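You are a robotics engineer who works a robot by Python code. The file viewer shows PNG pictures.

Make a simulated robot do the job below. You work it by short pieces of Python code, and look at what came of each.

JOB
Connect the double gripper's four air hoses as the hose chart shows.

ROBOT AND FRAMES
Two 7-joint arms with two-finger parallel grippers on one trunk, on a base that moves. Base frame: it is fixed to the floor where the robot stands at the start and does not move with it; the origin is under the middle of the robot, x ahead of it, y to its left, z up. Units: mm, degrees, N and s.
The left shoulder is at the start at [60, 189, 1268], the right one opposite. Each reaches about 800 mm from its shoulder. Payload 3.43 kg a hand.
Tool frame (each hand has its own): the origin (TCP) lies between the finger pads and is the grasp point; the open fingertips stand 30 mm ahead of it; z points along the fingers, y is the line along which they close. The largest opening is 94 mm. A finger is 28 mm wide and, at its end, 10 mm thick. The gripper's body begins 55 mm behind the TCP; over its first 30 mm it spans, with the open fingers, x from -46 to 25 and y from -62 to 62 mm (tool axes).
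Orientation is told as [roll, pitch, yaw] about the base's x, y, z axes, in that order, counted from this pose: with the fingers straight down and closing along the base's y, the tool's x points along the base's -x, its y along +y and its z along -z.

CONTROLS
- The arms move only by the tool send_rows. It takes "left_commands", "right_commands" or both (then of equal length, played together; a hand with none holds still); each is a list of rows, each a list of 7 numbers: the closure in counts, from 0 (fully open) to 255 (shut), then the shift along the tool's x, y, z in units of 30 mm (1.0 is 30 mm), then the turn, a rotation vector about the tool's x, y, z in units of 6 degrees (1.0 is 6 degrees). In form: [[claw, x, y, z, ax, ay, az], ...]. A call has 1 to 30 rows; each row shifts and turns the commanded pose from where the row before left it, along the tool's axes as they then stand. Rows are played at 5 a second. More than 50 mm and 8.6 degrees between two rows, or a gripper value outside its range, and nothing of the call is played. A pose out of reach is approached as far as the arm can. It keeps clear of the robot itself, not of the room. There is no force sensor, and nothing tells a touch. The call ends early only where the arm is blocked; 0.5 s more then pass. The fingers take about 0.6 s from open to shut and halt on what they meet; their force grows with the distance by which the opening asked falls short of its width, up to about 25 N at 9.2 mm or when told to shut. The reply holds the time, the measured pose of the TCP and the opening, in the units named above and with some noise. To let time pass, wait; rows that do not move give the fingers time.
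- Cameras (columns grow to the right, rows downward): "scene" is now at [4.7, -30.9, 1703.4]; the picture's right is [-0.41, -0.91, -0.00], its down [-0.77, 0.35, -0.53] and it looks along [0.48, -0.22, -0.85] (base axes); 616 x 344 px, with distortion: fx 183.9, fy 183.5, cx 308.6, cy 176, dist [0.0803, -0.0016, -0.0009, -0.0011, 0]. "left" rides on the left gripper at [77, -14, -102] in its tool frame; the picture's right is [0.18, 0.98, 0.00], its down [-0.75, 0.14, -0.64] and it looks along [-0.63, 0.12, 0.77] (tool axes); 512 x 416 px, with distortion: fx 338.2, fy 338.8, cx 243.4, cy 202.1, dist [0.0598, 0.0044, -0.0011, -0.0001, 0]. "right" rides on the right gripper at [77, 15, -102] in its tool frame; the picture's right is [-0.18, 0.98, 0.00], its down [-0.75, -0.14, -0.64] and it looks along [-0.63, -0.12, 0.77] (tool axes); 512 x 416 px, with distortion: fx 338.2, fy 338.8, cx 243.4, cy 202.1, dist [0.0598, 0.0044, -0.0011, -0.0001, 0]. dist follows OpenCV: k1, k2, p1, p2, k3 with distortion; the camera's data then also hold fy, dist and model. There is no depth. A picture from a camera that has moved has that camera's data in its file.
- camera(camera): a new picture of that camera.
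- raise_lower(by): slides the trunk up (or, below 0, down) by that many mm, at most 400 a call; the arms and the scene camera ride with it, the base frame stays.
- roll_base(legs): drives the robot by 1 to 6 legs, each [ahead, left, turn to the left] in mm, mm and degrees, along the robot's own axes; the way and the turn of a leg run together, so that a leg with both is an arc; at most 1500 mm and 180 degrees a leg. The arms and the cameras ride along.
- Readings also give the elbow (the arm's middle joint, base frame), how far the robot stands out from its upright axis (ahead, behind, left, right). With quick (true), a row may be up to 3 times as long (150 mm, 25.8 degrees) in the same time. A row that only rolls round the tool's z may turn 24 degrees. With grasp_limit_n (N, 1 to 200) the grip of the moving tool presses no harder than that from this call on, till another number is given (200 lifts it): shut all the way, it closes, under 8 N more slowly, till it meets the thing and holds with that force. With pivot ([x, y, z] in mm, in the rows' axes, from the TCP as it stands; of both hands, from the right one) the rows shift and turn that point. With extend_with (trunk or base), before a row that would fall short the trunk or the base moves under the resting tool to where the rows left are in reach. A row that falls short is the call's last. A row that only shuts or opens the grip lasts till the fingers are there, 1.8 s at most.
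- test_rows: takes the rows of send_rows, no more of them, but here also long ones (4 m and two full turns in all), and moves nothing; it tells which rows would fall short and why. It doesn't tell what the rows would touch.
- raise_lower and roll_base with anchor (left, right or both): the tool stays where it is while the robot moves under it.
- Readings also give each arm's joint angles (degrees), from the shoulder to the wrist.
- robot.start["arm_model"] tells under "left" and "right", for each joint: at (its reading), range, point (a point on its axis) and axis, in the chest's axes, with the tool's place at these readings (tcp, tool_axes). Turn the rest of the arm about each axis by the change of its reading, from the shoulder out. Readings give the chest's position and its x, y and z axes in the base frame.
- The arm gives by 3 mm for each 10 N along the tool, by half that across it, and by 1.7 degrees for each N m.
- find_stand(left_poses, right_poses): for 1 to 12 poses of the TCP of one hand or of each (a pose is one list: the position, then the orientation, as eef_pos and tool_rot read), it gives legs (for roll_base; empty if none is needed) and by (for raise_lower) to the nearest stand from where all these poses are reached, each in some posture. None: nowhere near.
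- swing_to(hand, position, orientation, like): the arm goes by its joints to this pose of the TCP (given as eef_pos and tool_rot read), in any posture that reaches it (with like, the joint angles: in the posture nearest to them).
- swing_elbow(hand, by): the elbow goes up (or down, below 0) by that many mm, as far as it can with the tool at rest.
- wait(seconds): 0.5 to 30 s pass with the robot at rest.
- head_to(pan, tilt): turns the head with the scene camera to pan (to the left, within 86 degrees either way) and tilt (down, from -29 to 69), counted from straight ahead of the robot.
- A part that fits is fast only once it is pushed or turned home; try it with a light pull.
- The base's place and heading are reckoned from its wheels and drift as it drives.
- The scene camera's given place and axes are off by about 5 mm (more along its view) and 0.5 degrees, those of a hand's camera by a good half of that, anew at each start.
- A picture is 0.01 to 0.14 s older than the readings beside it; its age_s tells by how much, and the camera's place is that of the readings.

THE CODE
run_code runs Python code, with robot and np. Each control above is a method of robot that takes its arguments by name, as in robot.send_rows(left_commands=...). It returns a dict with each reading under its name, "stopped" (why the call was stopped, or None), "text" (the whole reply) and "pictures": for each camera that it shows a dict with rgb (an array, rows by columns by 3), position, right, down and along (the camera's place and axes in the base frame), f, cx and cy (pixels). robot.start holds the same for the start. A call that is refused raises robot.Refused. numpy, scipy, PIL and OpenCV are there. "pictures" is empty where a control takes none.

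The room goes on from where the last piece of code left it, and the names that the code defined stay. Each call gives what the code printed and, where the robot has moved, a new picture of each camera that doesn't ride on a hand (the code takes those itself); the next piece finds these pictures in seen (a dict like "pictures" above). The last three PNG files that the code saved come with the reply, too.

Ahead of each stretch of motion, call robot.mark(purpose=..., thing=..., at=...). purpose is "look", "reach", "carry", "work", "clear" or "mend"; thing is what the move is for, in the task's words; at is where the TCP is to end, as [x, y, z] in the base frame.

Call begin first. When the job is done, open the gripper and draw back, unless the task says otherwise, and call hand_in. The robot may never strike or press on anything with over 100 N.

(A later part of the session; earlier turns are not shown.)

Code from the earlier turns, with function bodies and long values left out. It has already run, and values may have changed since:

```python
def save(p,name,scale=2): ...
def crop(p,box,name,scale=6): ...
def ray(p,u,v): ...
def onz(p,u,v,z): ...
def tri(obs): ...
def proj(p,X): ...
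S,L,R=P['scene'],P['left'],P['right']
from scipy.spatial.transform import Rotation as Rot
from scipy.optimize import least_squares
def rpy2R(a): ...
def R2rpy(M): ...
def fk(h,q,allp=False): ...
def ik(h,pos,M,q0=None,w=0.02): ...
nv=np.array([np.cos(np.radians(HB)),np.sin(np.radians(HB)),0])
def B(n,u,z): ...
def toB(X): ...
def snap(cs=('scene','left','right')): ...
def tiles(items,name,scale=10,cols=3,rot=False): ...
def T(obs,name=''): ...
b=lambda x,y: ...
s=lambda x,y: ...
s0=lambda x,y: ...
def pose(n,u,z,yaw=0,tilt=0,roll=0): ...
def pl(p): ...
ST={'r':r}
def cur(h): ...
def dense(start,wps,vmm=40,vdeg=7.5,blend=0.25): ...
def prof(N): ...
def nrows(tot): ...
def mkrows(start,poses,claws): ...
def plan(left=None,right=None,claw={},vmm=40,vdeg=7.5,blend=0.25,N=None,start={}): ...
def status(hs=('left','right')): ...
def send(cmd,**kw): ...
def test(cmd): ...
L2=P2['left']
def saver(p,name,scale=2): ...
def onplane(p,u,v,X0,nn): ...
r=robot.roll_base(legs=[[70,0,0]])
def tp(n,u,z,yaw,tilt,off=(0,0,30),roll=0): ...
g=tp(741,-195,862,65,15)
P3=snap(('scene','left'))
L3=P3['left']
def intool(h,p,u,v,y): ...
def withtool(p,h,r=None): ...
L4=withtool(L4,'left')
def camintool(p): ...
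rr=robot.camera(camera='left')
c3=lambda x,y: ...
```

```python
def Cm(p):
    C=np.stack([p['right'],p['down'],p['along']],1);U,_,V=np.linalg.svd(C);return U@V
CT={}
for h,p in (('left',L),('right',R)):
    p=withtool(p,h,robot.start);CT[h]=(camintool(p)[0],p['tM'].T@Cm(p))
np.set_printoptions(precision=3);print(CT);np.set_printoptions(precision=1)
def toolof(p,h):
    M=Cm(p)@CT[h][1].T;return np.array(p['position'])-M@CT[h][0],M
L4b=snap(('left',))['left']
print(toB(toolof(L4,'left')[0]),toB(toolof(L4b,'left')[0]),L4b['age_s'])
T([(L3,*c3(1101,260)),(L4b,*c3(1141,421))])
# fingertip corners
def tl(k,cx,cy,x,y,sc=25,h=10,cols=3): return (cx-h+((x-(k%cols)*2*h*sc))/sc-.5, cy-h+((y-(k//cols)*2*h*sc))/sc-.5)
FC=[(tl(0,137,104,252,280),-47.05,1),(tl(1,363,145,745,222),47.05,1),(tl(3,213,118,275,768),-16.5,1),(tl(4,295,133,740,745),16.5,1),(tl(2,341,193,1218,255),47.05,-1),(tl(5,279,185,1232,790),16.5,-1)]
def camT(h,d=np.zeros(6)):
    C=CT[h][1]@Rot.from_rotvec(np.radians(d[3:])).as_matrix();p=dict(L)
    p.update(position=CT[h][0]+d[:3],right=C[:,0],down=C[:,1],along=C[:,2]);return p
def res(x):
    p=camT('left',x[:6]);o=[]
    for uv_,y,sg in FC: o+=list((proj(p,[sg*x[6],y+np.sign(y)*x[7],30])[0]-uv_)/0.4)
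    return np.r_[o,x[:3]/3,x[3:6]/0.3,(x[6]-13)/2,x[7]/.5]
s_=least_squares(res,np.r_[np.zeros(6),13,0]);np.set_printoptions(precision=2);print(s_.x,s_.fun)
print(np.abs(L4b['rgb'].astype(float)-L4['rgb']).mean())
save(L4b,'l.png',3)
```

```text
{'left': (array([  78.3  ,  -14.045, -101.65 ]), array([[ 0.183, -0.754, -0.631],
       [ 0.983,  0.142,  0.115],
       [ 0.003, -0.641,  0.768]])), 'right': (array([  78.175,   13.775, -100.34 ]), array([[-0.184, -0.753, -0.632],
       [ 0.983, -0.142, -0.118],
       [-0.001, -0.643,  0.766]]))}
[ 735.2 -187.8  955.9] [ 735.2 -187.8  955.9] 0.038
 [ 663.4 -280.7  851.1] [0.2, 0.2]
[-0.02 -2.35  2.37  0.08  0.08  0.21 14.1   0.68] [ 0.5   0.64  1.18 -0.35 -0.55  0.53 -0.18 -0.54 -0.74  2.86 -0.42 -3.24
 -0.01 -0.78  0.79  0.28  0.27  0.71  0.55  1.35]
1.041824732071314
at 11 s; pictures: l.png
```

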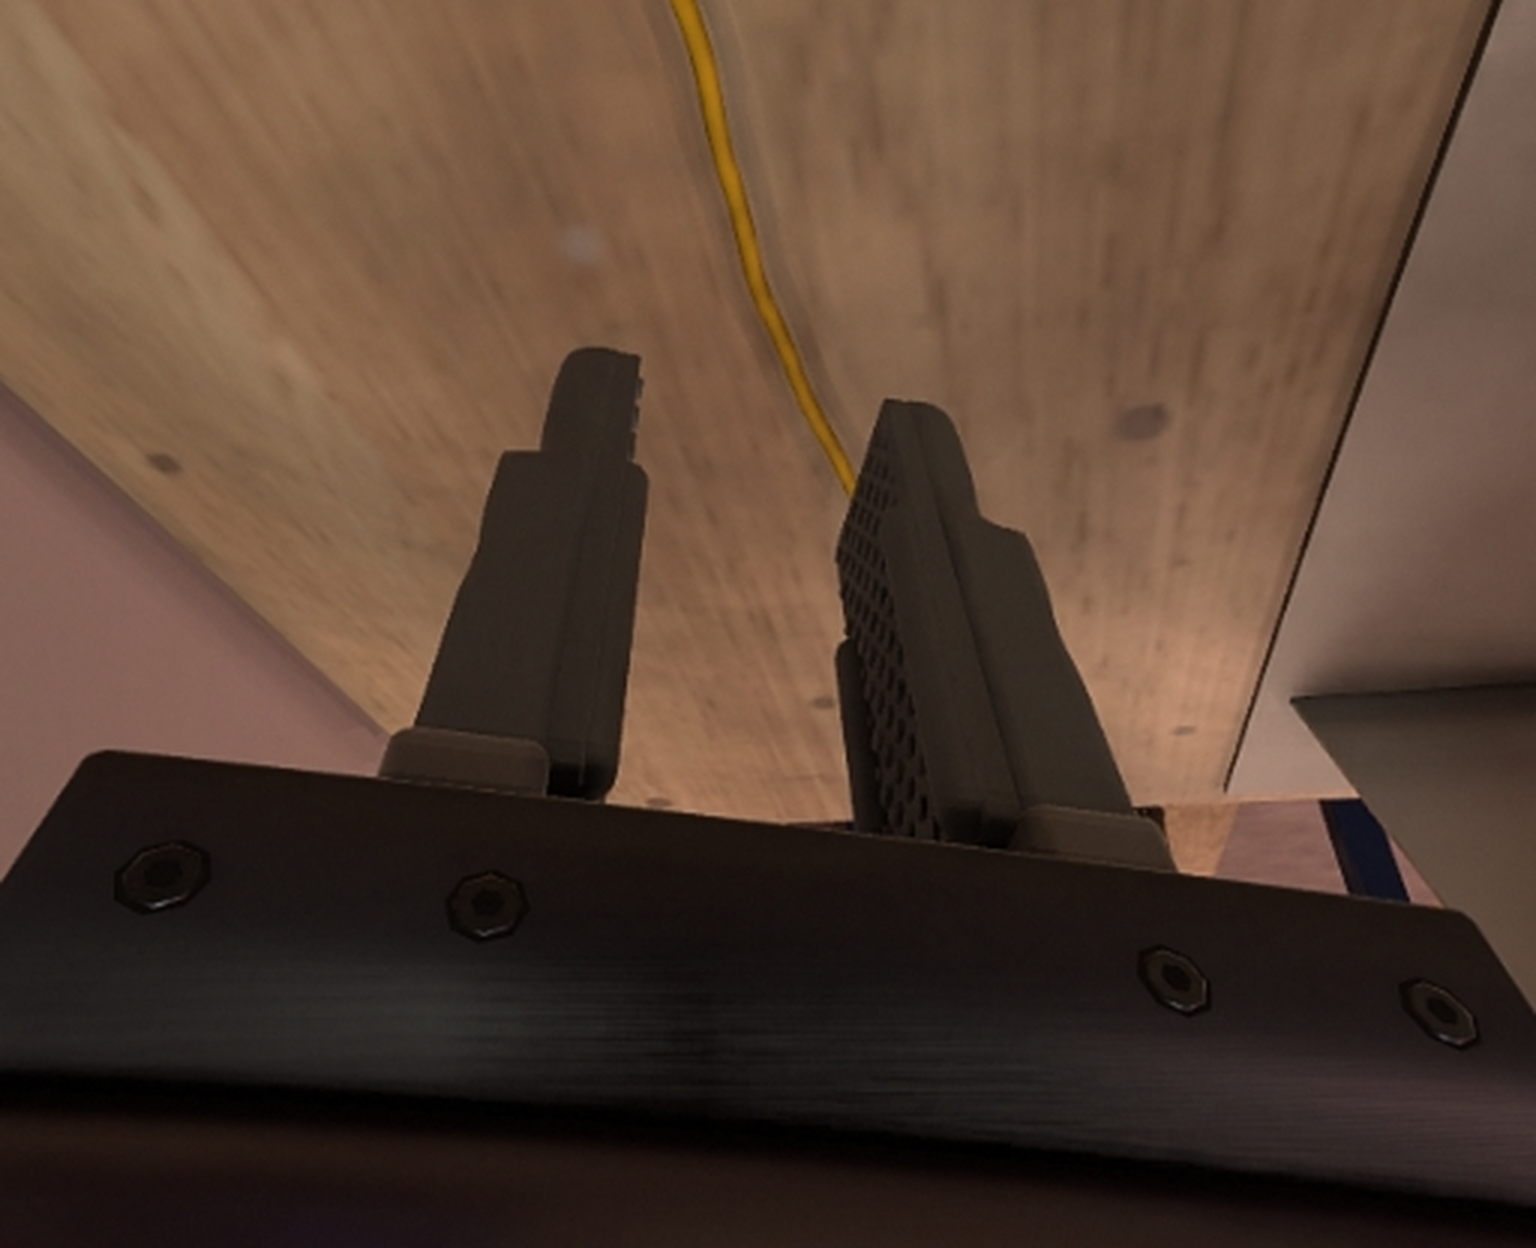

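```python
np.set_printoptions(precision=1)
CT['left']=(np.array([77.4,-14.2,-101.5]),CT['left'][1]);CT['right']=(np.array([77.4,14.5,-101.5]),CT['right'][1])
DC={'left':np.array([0.2,-2.3,2.2,0.08,0.08,0.2]),'right':np.zeros(6)}
LOG=[]
def fix(p,h,d=None):
    d=DC[h] if d is None else d
    raw=p.get('raw',p);pos,M=toolof(raw,h);C=Cm(raw)@Rot.from_rotvec(np.radians(d[3:])).as_matrix();q=dict(raw)
    q.update(position=np.array(raw['position'])+M@d[:3],right=C[:,0],down=C[:,1],along=C[:,2],raw=raw,h=h,tp=pos,tM=M);return q
def look(h):
    p=robot.camera(camera=h)['pictures'][h];LOG.append((h,p,ST['r']));return fix(p,h)
def cur(h):
    p=robot.camera(camera=h)['pictures'][h];return toolof(p,h)
L4c=fix(L4b,'left')
for xy in [(684,5),(712,110),(735,195),(757,280),(790,355)]: print(toB(onz(L4c,*c3(*xy),853)))
hx=toB(onz(L4c,*c3(722,150),853));print(hx)
g=tp(hx[0],hx[1]-8,852.3,68,11)
cmd=plan(left=[tp(hx[0],hx[1]-8,870,68,11),g],vmm=22,blend=0.1);test(cmd)
```

```text
[ 743.9 -163.6  853. ]
[ 744.  -181.2  853. ]
[ 744.1 -198.   853. ]
[ 744.4 -217.5  853. ]
[ 741.8 -238.3  853. ]
[ 744.2 -188.7  853. ]
5 rows: every row is in reach
at 11 s; pictures: scene
```

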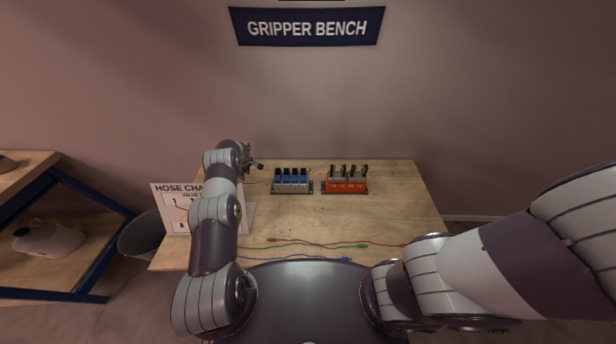

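```python
robot.mark(purpose="reach",thing="yellow air hose",at=[float(x) for x in g[0]])
print('target',toB(g[0]))
send(cmd);print(toB(ST['r']['left_eef_pos']))
L5=look('left');save(L5,'l.png',3)
```

```text
target [ 742.1 -191.4  881.7]
left [ 740.  -188.9  882.4] rpy [  0.2 -11.1  67.8] open 32.6 q [11.8, 104.7, -10.1, 23.3, -11.0, 56.2, 61.6]
t 12.1 stopped None chest [ 113.2  150.4 1267. ]
[ 741.3 -189.1  882.1]
at 12 s; pictures: scene, l.png
```

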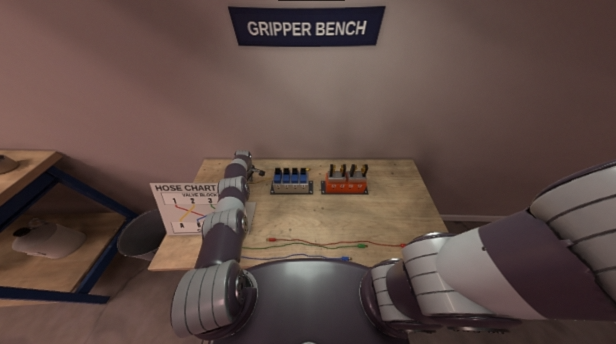

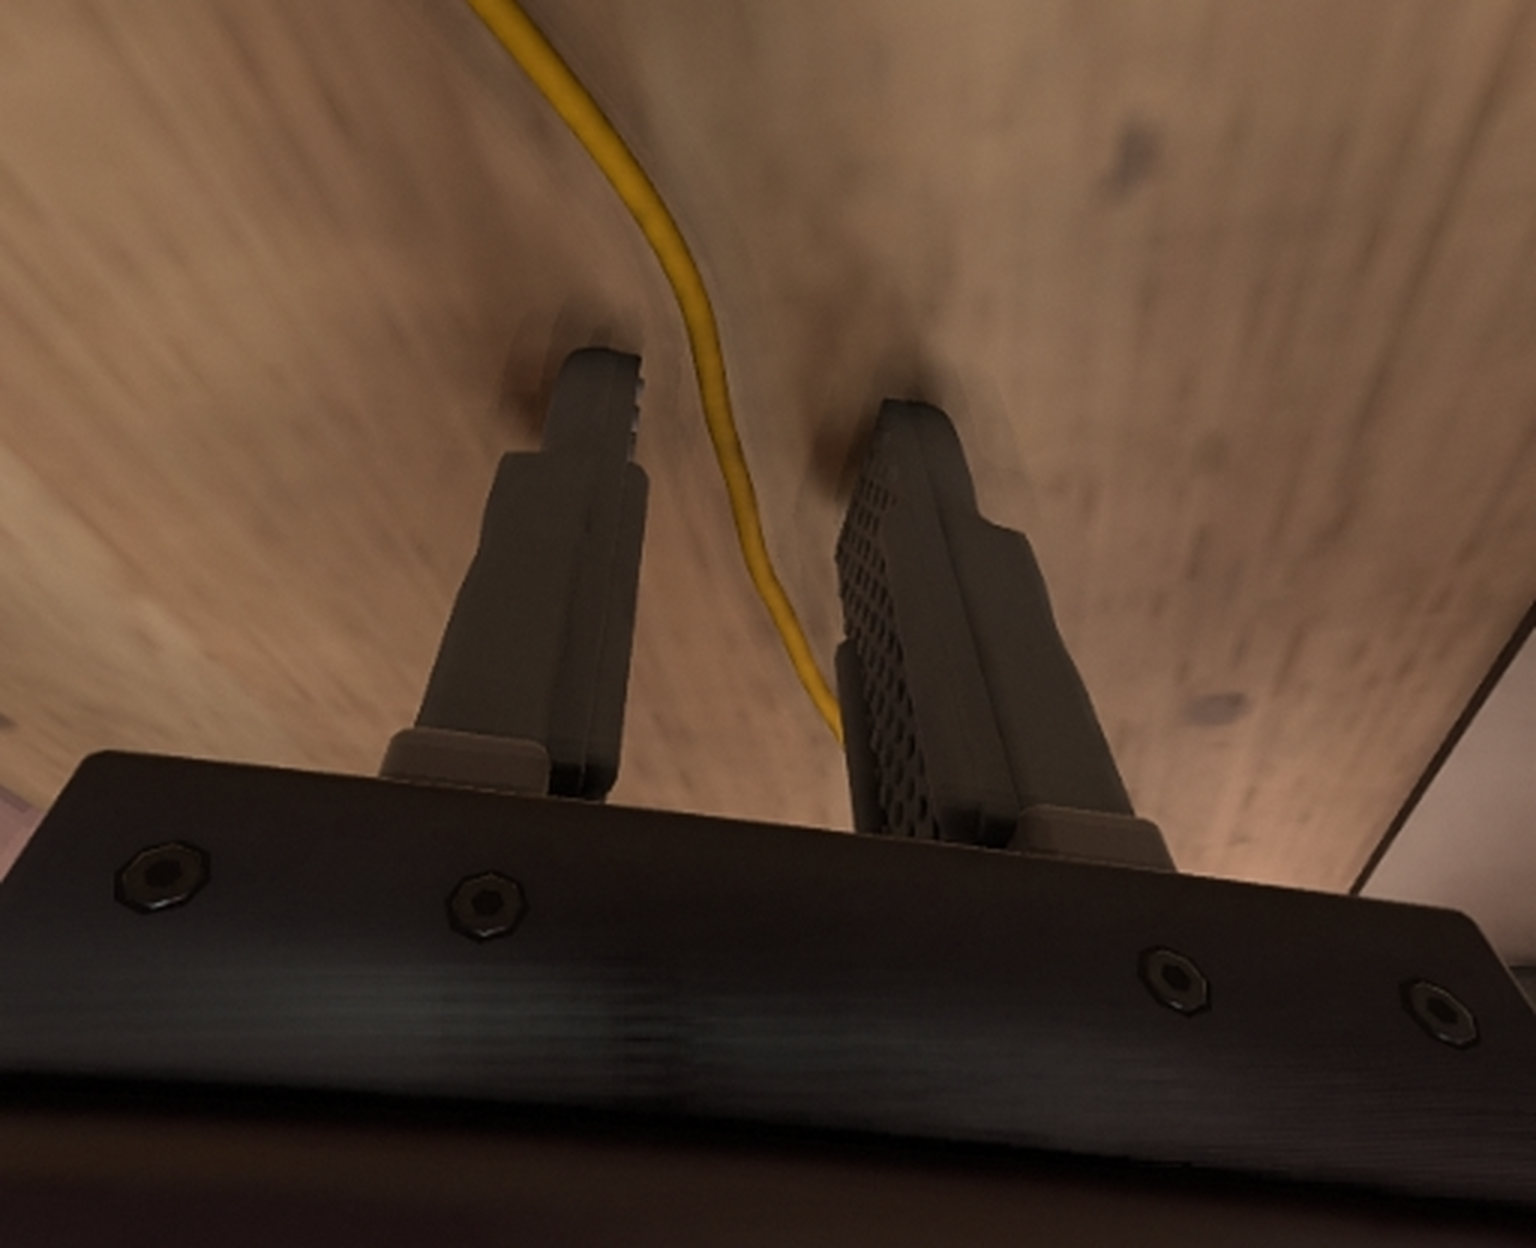

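```python
L3c=fix(L3,'left')
T([(L3c,*c3(970,25)),(L5,*c3(1131,160))]);T([(L3c,*c3(1101,260)),(L4c,*c3(1141,421)),(L5,*c3(1215,708))])
print('corner',toB(L5['tp']+L5['tM']@[14,0,30]))
def grip(h,c,n=3,**kw): return send({h+'_commands':[[c,0,0,0,0,0,0]]*n},**kw)
grip('left',255,1)
L6=look('left');save(L6,'l.png',2)
```

```text
[ 690.9 -160.9  849.5] [0.1, 0.1]
 [ 664.6 -281.   848. ] [0.2, 0.3, 0.3]
corner [ 736.9 -181.6  850.3]
left [ 739.5 -188.7  882.4] rpy [  0.3 -11.1  67.8] open 3.1 q [11.7, 104.9, -10.3, 23.2, -11.1, 56.4, 61.7]
t 12.7 stopped None chest [ 113.   150.4 1267. ]
at 13 s; pictures: scene, l.png
```

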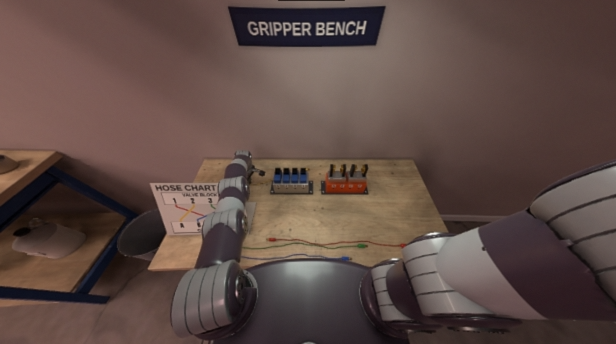

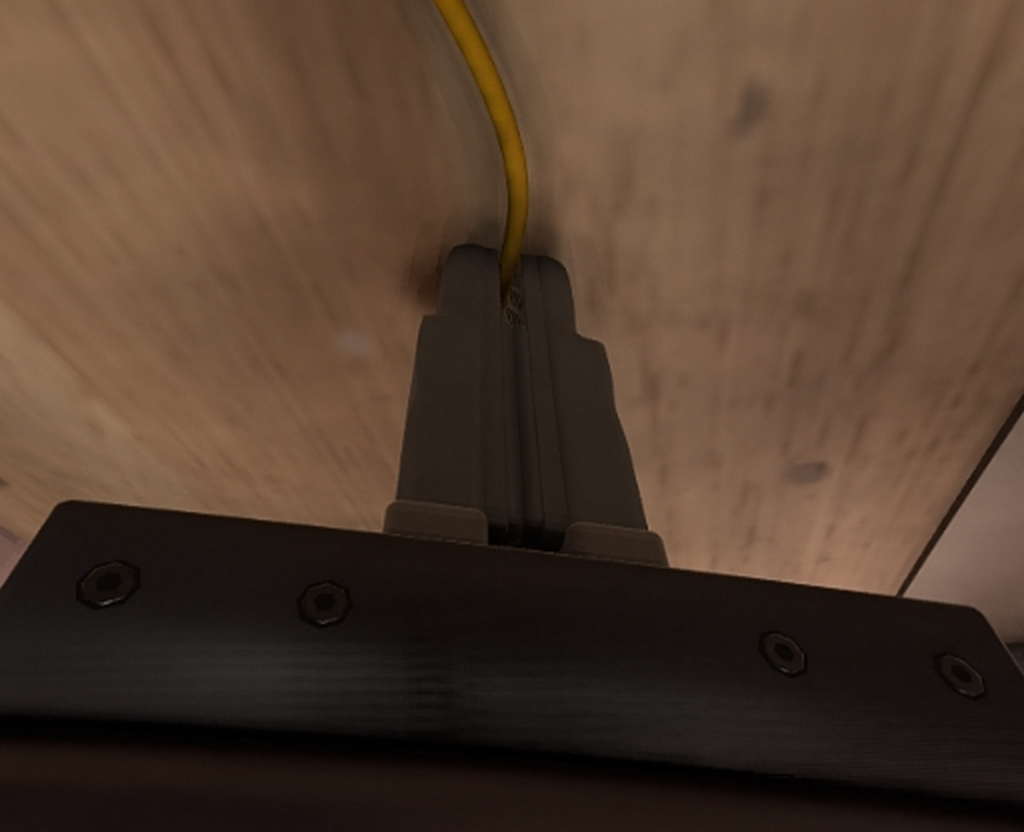

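```python
W=[tp(738,-197,990,66,15),tp(728,-195,1120,55,27),tp(712,-125,1215,38,38)]
cmd=plan(left=W,vmm=30);test(cmd)
robot.mark(purpose="carry",thing="yellow air hose",at=[float(x) for x in W[-1][0]])
send(cmd)
L7=look('left');save(L7,'l.png',2);S7=snap(('scene',))['scene'];crop(S7,(150,90,470,260),'a.png',6)
```

```text
15 rows: every row is in reach
left [ 697.7 -120.2 1238.8] rpy [ -0.2 -38.   38.1] open 3.1 q [0.8, 25.4, 6.9, 92.5, -45.2, 31.1, 71.5]
t 16.2 stopped None chest [ 113.4  150.3 1267. ]
at 17 s; pictures: scene, l.png, a.png
```

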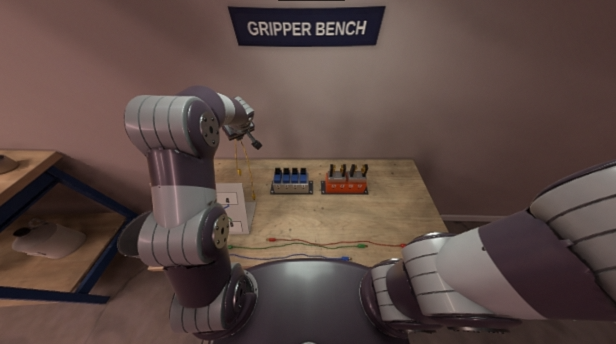

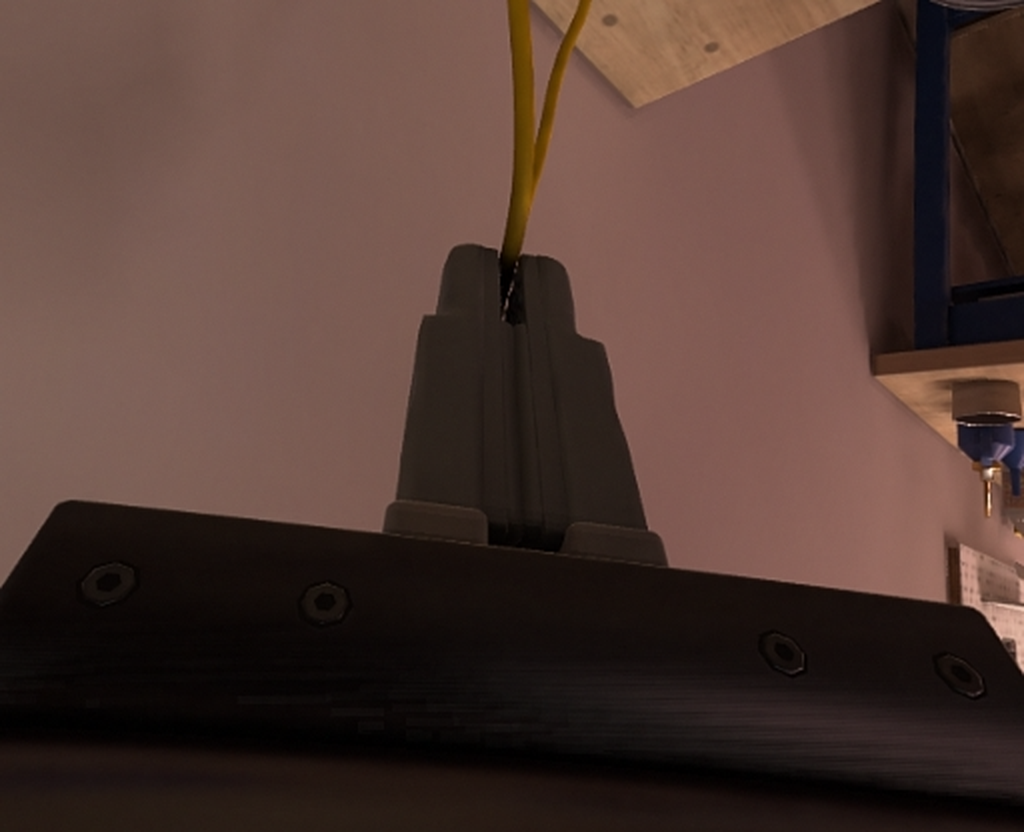

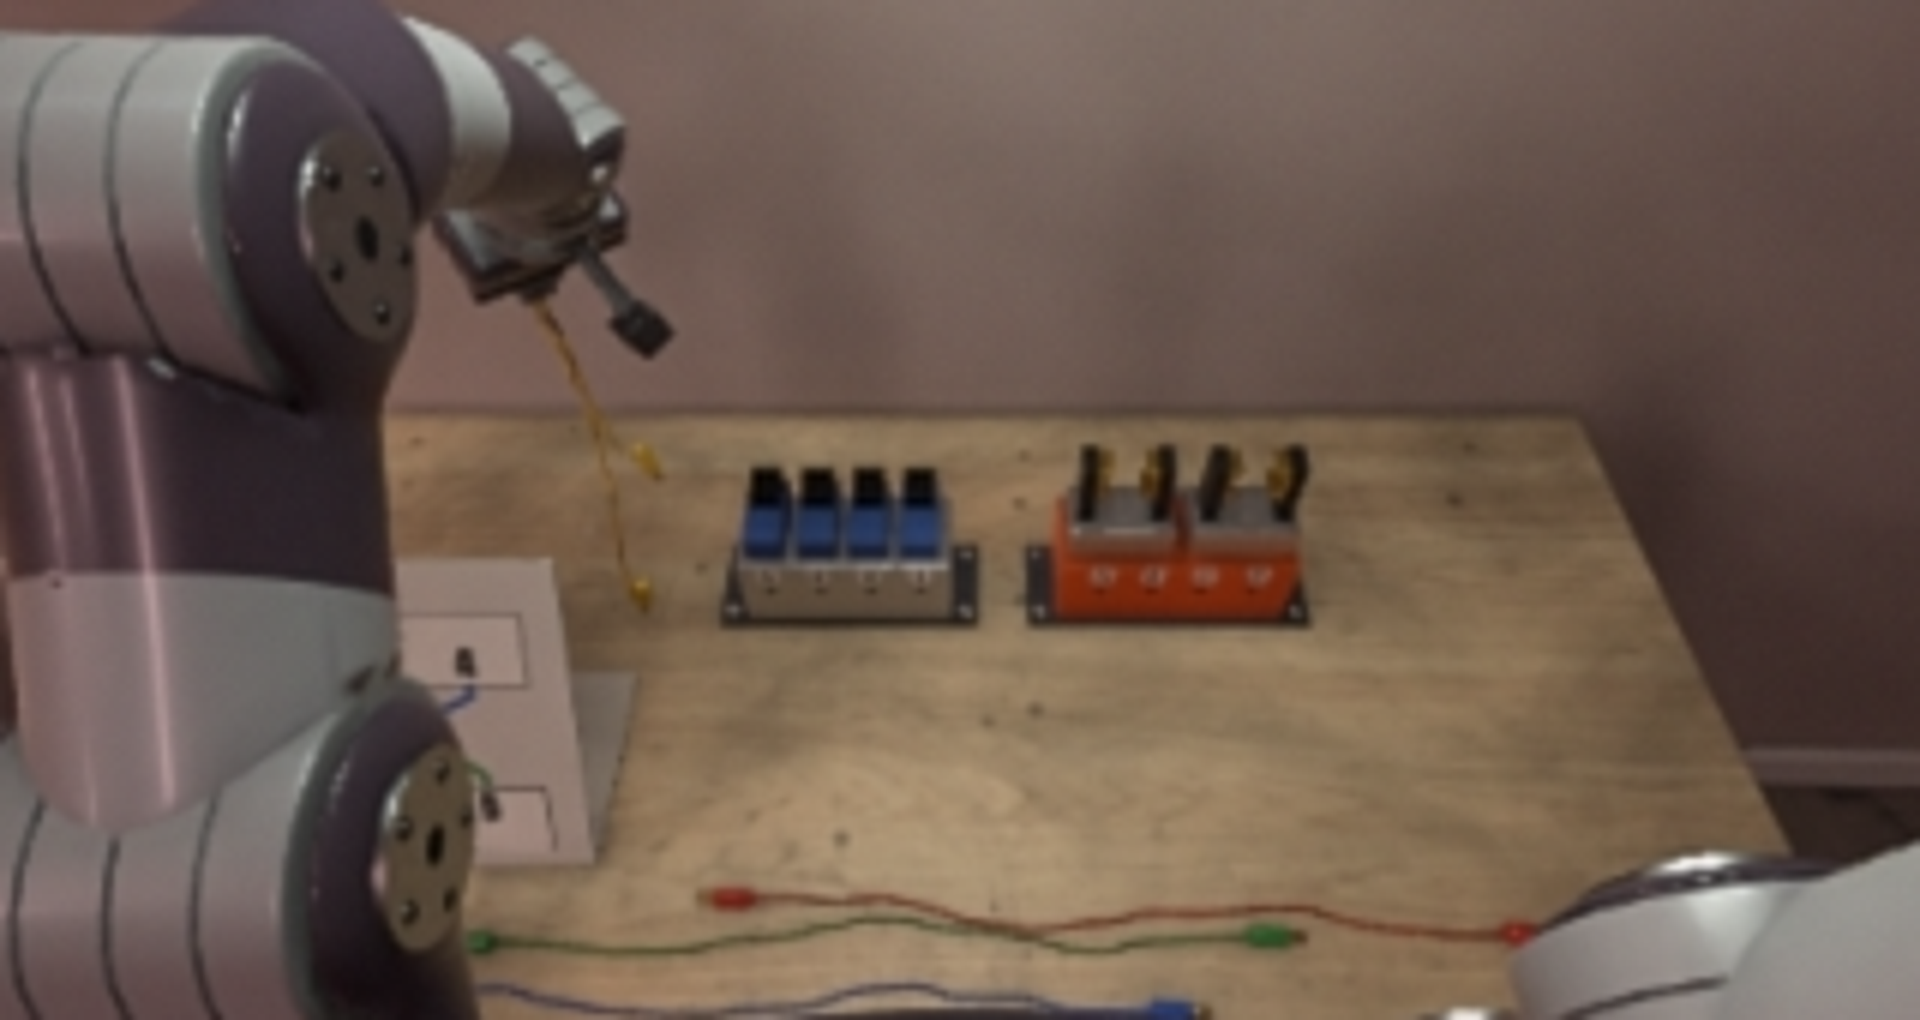

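```python
W=[tp(680,-88,1218,30,36),tp(600,-65,1212,20,30),tp(548,-10,1185,12,24),tp(540,80,1090,8,18),tp(538,210,965,4,15),tp(538,320,868,0,15)]
cmd=plan(left=W,vmm=30);test(cmd)
robot.mark(purpose="carry",thing="yellow air hose",at=[float(x) for x in W[-1][0]])
send(cmd)
L8=look('left');save(L8,'l.png',2);S8=snap(('scene',))['scene'];crop(S8,(150,90,470,270),'a.png',6)
```

```text
24 rows: every row is in reach
left [529.  323.6 895.9] rpy [  0.1 -15.2  -0.1] open 3.1 q [-49.8, 65.3, 20.3, 64.4, -30.9, 22.8, 77.4]
t 26.4 stopped None chest [ 113.   153.1 1267.1]
at 26 s; pictures: scene, l.png, a.png
```

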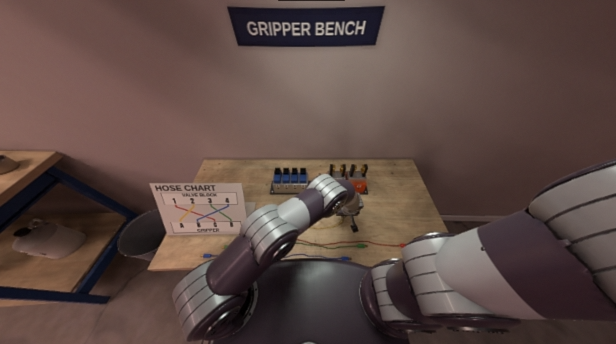

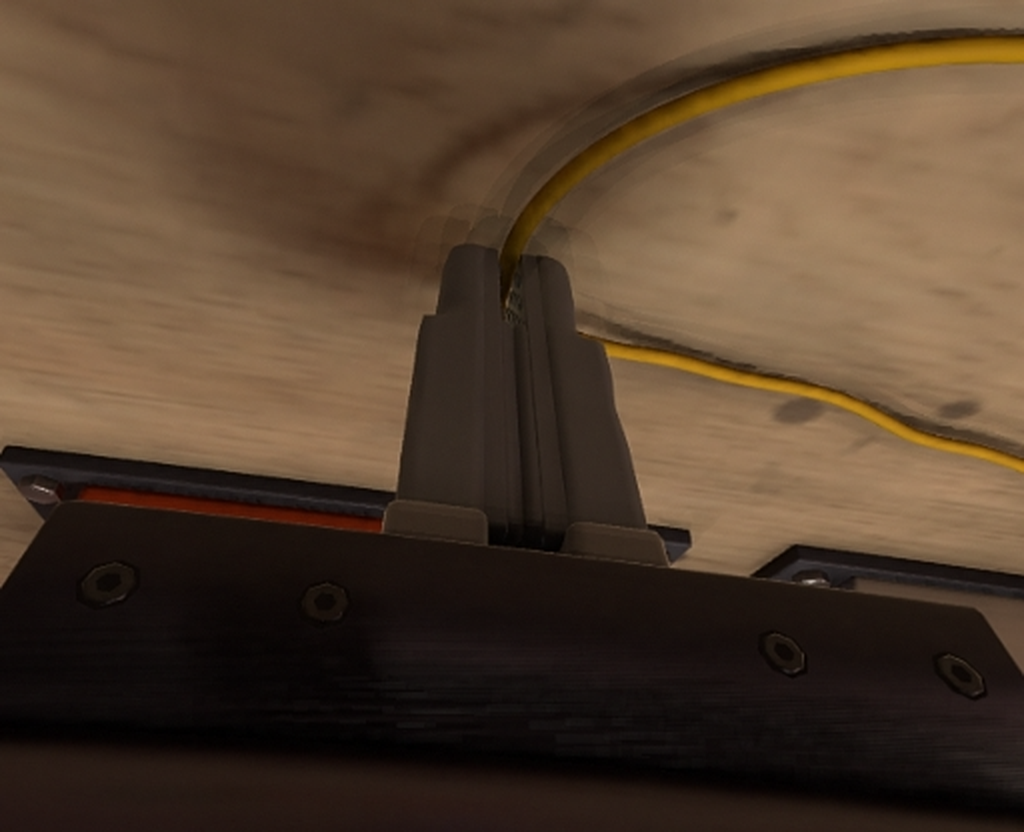

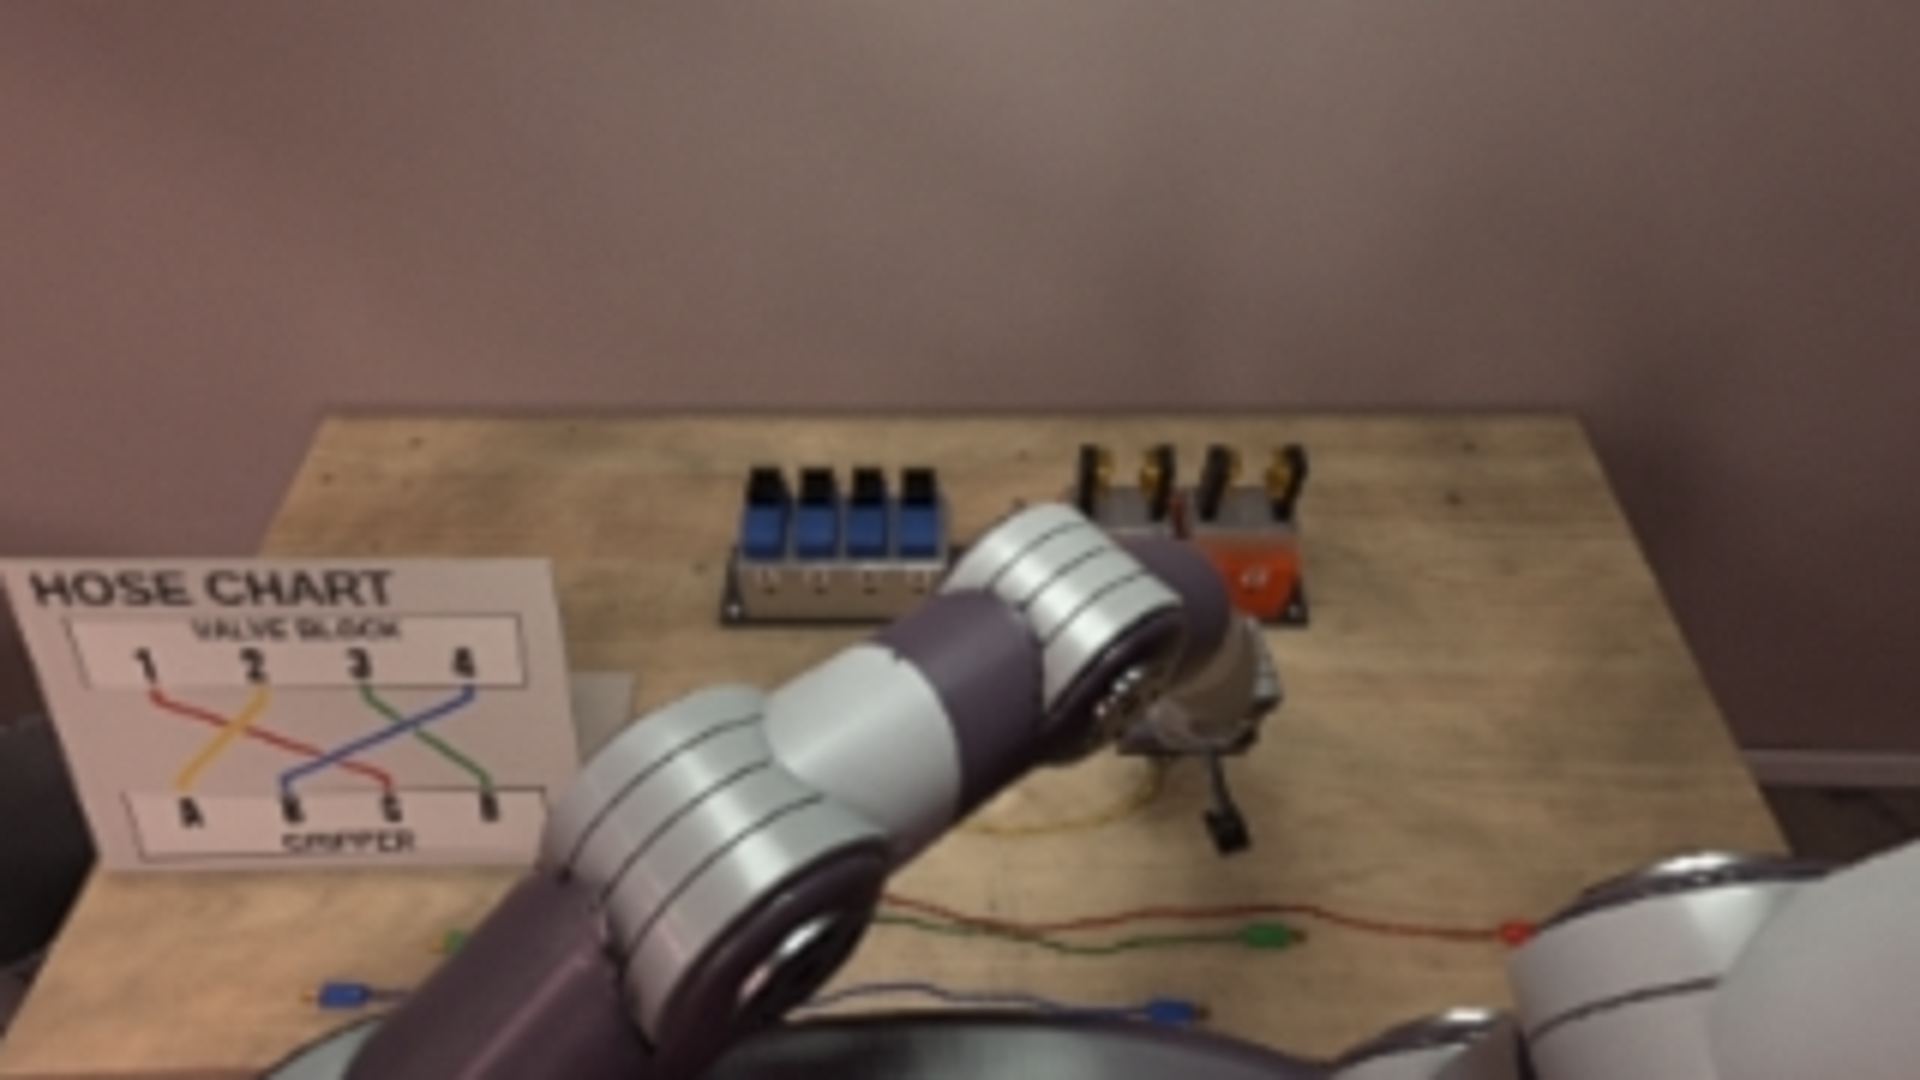

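```python
for h,n,u,yaw in [('left',360,-288,90),('left',420,-20,90),('left',394,-209,90),('right',336,314,-90),('right',389,394,-90),('right',393,585,-90)]:
  for z in [856,960]:
    P_=tp(n,u,z,yaw,20);b_=toB(P_[0])
    q,e=ik(h,np.array([b_[0]-113,-(b_[1]-151),b_[2]-1267]),rpy2R([0,-20,yaw]),[0,30,30,70,0,30,90])
    print(h,n,u,z,q,round(e,1),robot.find_stand(**{h+'_poses':[pl(P_)]})['text'].replace('\n',' '))
for xy in [(1020,50),(1020,468),(700,368)]: print(toB(onz(L8,xy[0]/2,xy[1]/2,852)))
print(toB(onz(L8,2,224,853)),toB(onz(L8,345,264,853)),toB(onz(L8,398,273,853)))
```

```text
left 360 -288 856 [  42.    18.1   86.9   70.  -120.    17.1  167.3] 0.0 legs: [] by: 0.0
left 360 -288 960 [ 42.   -0.4  73.8  94.4 -95.9  14.9 142.4] 0.0 legs: [] by: 0.0
left 420 -20 856 [-22.   22.8  80.7  71.4 -56.4  22.5 167.5] 0.0 legs: [] by: 0.0
left 420 -20 960 [-22.    7.   65.4  96.6 -46.3  26.1 156.5] 0.0 legs: [] by: 0.0
left 394 -209 856 [  22.    16.8   88.    72.4 -104.5   19.2  172. ] 0.0 legs: [] by: 0.0
left 394 -209 960 [ 22.   -0.9  72.9  98.3 -84.7  18.6 151.1] 0.0 legs: [] by: 0.0
right 336 314 856 [-31.3  10.2  95.   74.9 -50.9  20.2 172. ] 10.8 legs: [[0.0, 75.0, 0.0]] by: -100.0
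right 336 314 960 [-32.7  -6.6  76.  107.  -49.8  22.1 172. ] 0.0 legs: [[0.0, 75.0, 0.0]] by: 0.0
right 389 394 856 [ -6.5  11.2  95.   71.4 -75.9  20.3 172. ] 1.5 legs: [[0.0, 75.0, 0.0]] by: 0.0
right 389 394 960 [ -6.6  -2.7  73.4 103.1 -67.5  21.5 162.9] 0.0 legs: [[0.0, 75.0, 0.0]] by: 0.0
right 393 585 856 [  37.    21.6   84.    66.1 -103.8   16.3  155.6] 0.0 legs: [] by: 0.0
right 393 585 960 [ 37.    4.9  69.9  91.1 -83.3  15.9 134.3] 0.0 legs: [] by: 0.0
[475.1 247.9 852. ]
[589.9 145.2 852. ]
[564.4 261.7 852. ]
[659.5 473.8 853. ] [658.  223.9 853. ] [661.7 177.9 853. ]
at 26 s; pictures: scene
```

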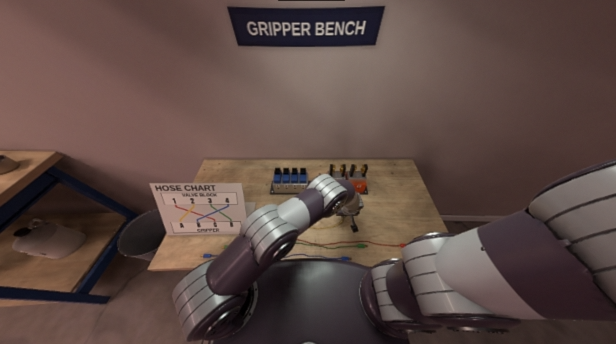

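```python
w=tp(590,200,1010,8,20)
robot.mark(purpose="clear",thing="yellow air hose",at=[float(x) for x in w[0]])
cmd=plan(left=[tp(540,315,920,0,15),w],claw={'left':160})
cmd['left_commands']=[[160,0,0,0,0,0,0]]+cmd['left_commands']
send(cmd)
robot.mark(purpose="reach",thing="yellow air hose plug",at=[float(x) for x in w[0]-70*nv])
r=robot.roll_base(legs=[[-70,0,0]]);ST['r']=r;status()
```

```text
left [ 577.9  199.6 1037.8] rpy [ -0.3 -20.    8.2] open 34.8 q [-35.9, 34.6, 26.7, 87.7, -40.6, 20.7, 80.9]
t 28.7 stopped None chest [ 113.2  152.6 1267.3]
left [ 508.4  198.1 1037.7] rpy [ -0.2 -20.1   8.1] open 34.8 q [-35.9, 34.5, 26.8, 87.7, -40.8, 20.7, 81.0]
right [ 107.5  602.7 1221.1] rpy [ 0.1 -0.   0. ] open 94.0 q [88.8, -0.9, 3.4, 130.0, 0.0, 47.6, -88.8]
t 30.3 stopped None chest [  43.2  151.3 1269.1]
at 30 s; pictures: scene
```

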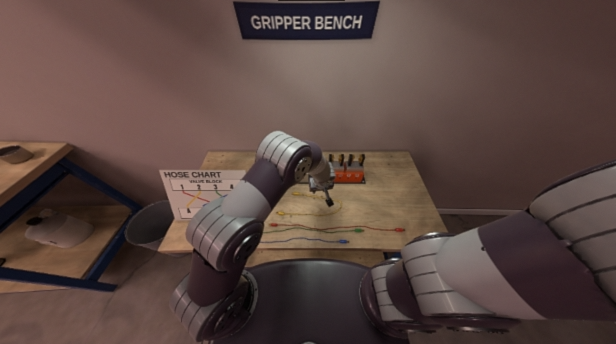

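```python
L9=look('left');save(L9,'l.png',3);S9=snap(('scene',))['scene'];crop(S9,(150,90,470,270),'a.png',6);R9=look('right');save(R9,'r.png',2)
```

```text
at 30 s; pictures: l.png, a.png, r.png
```

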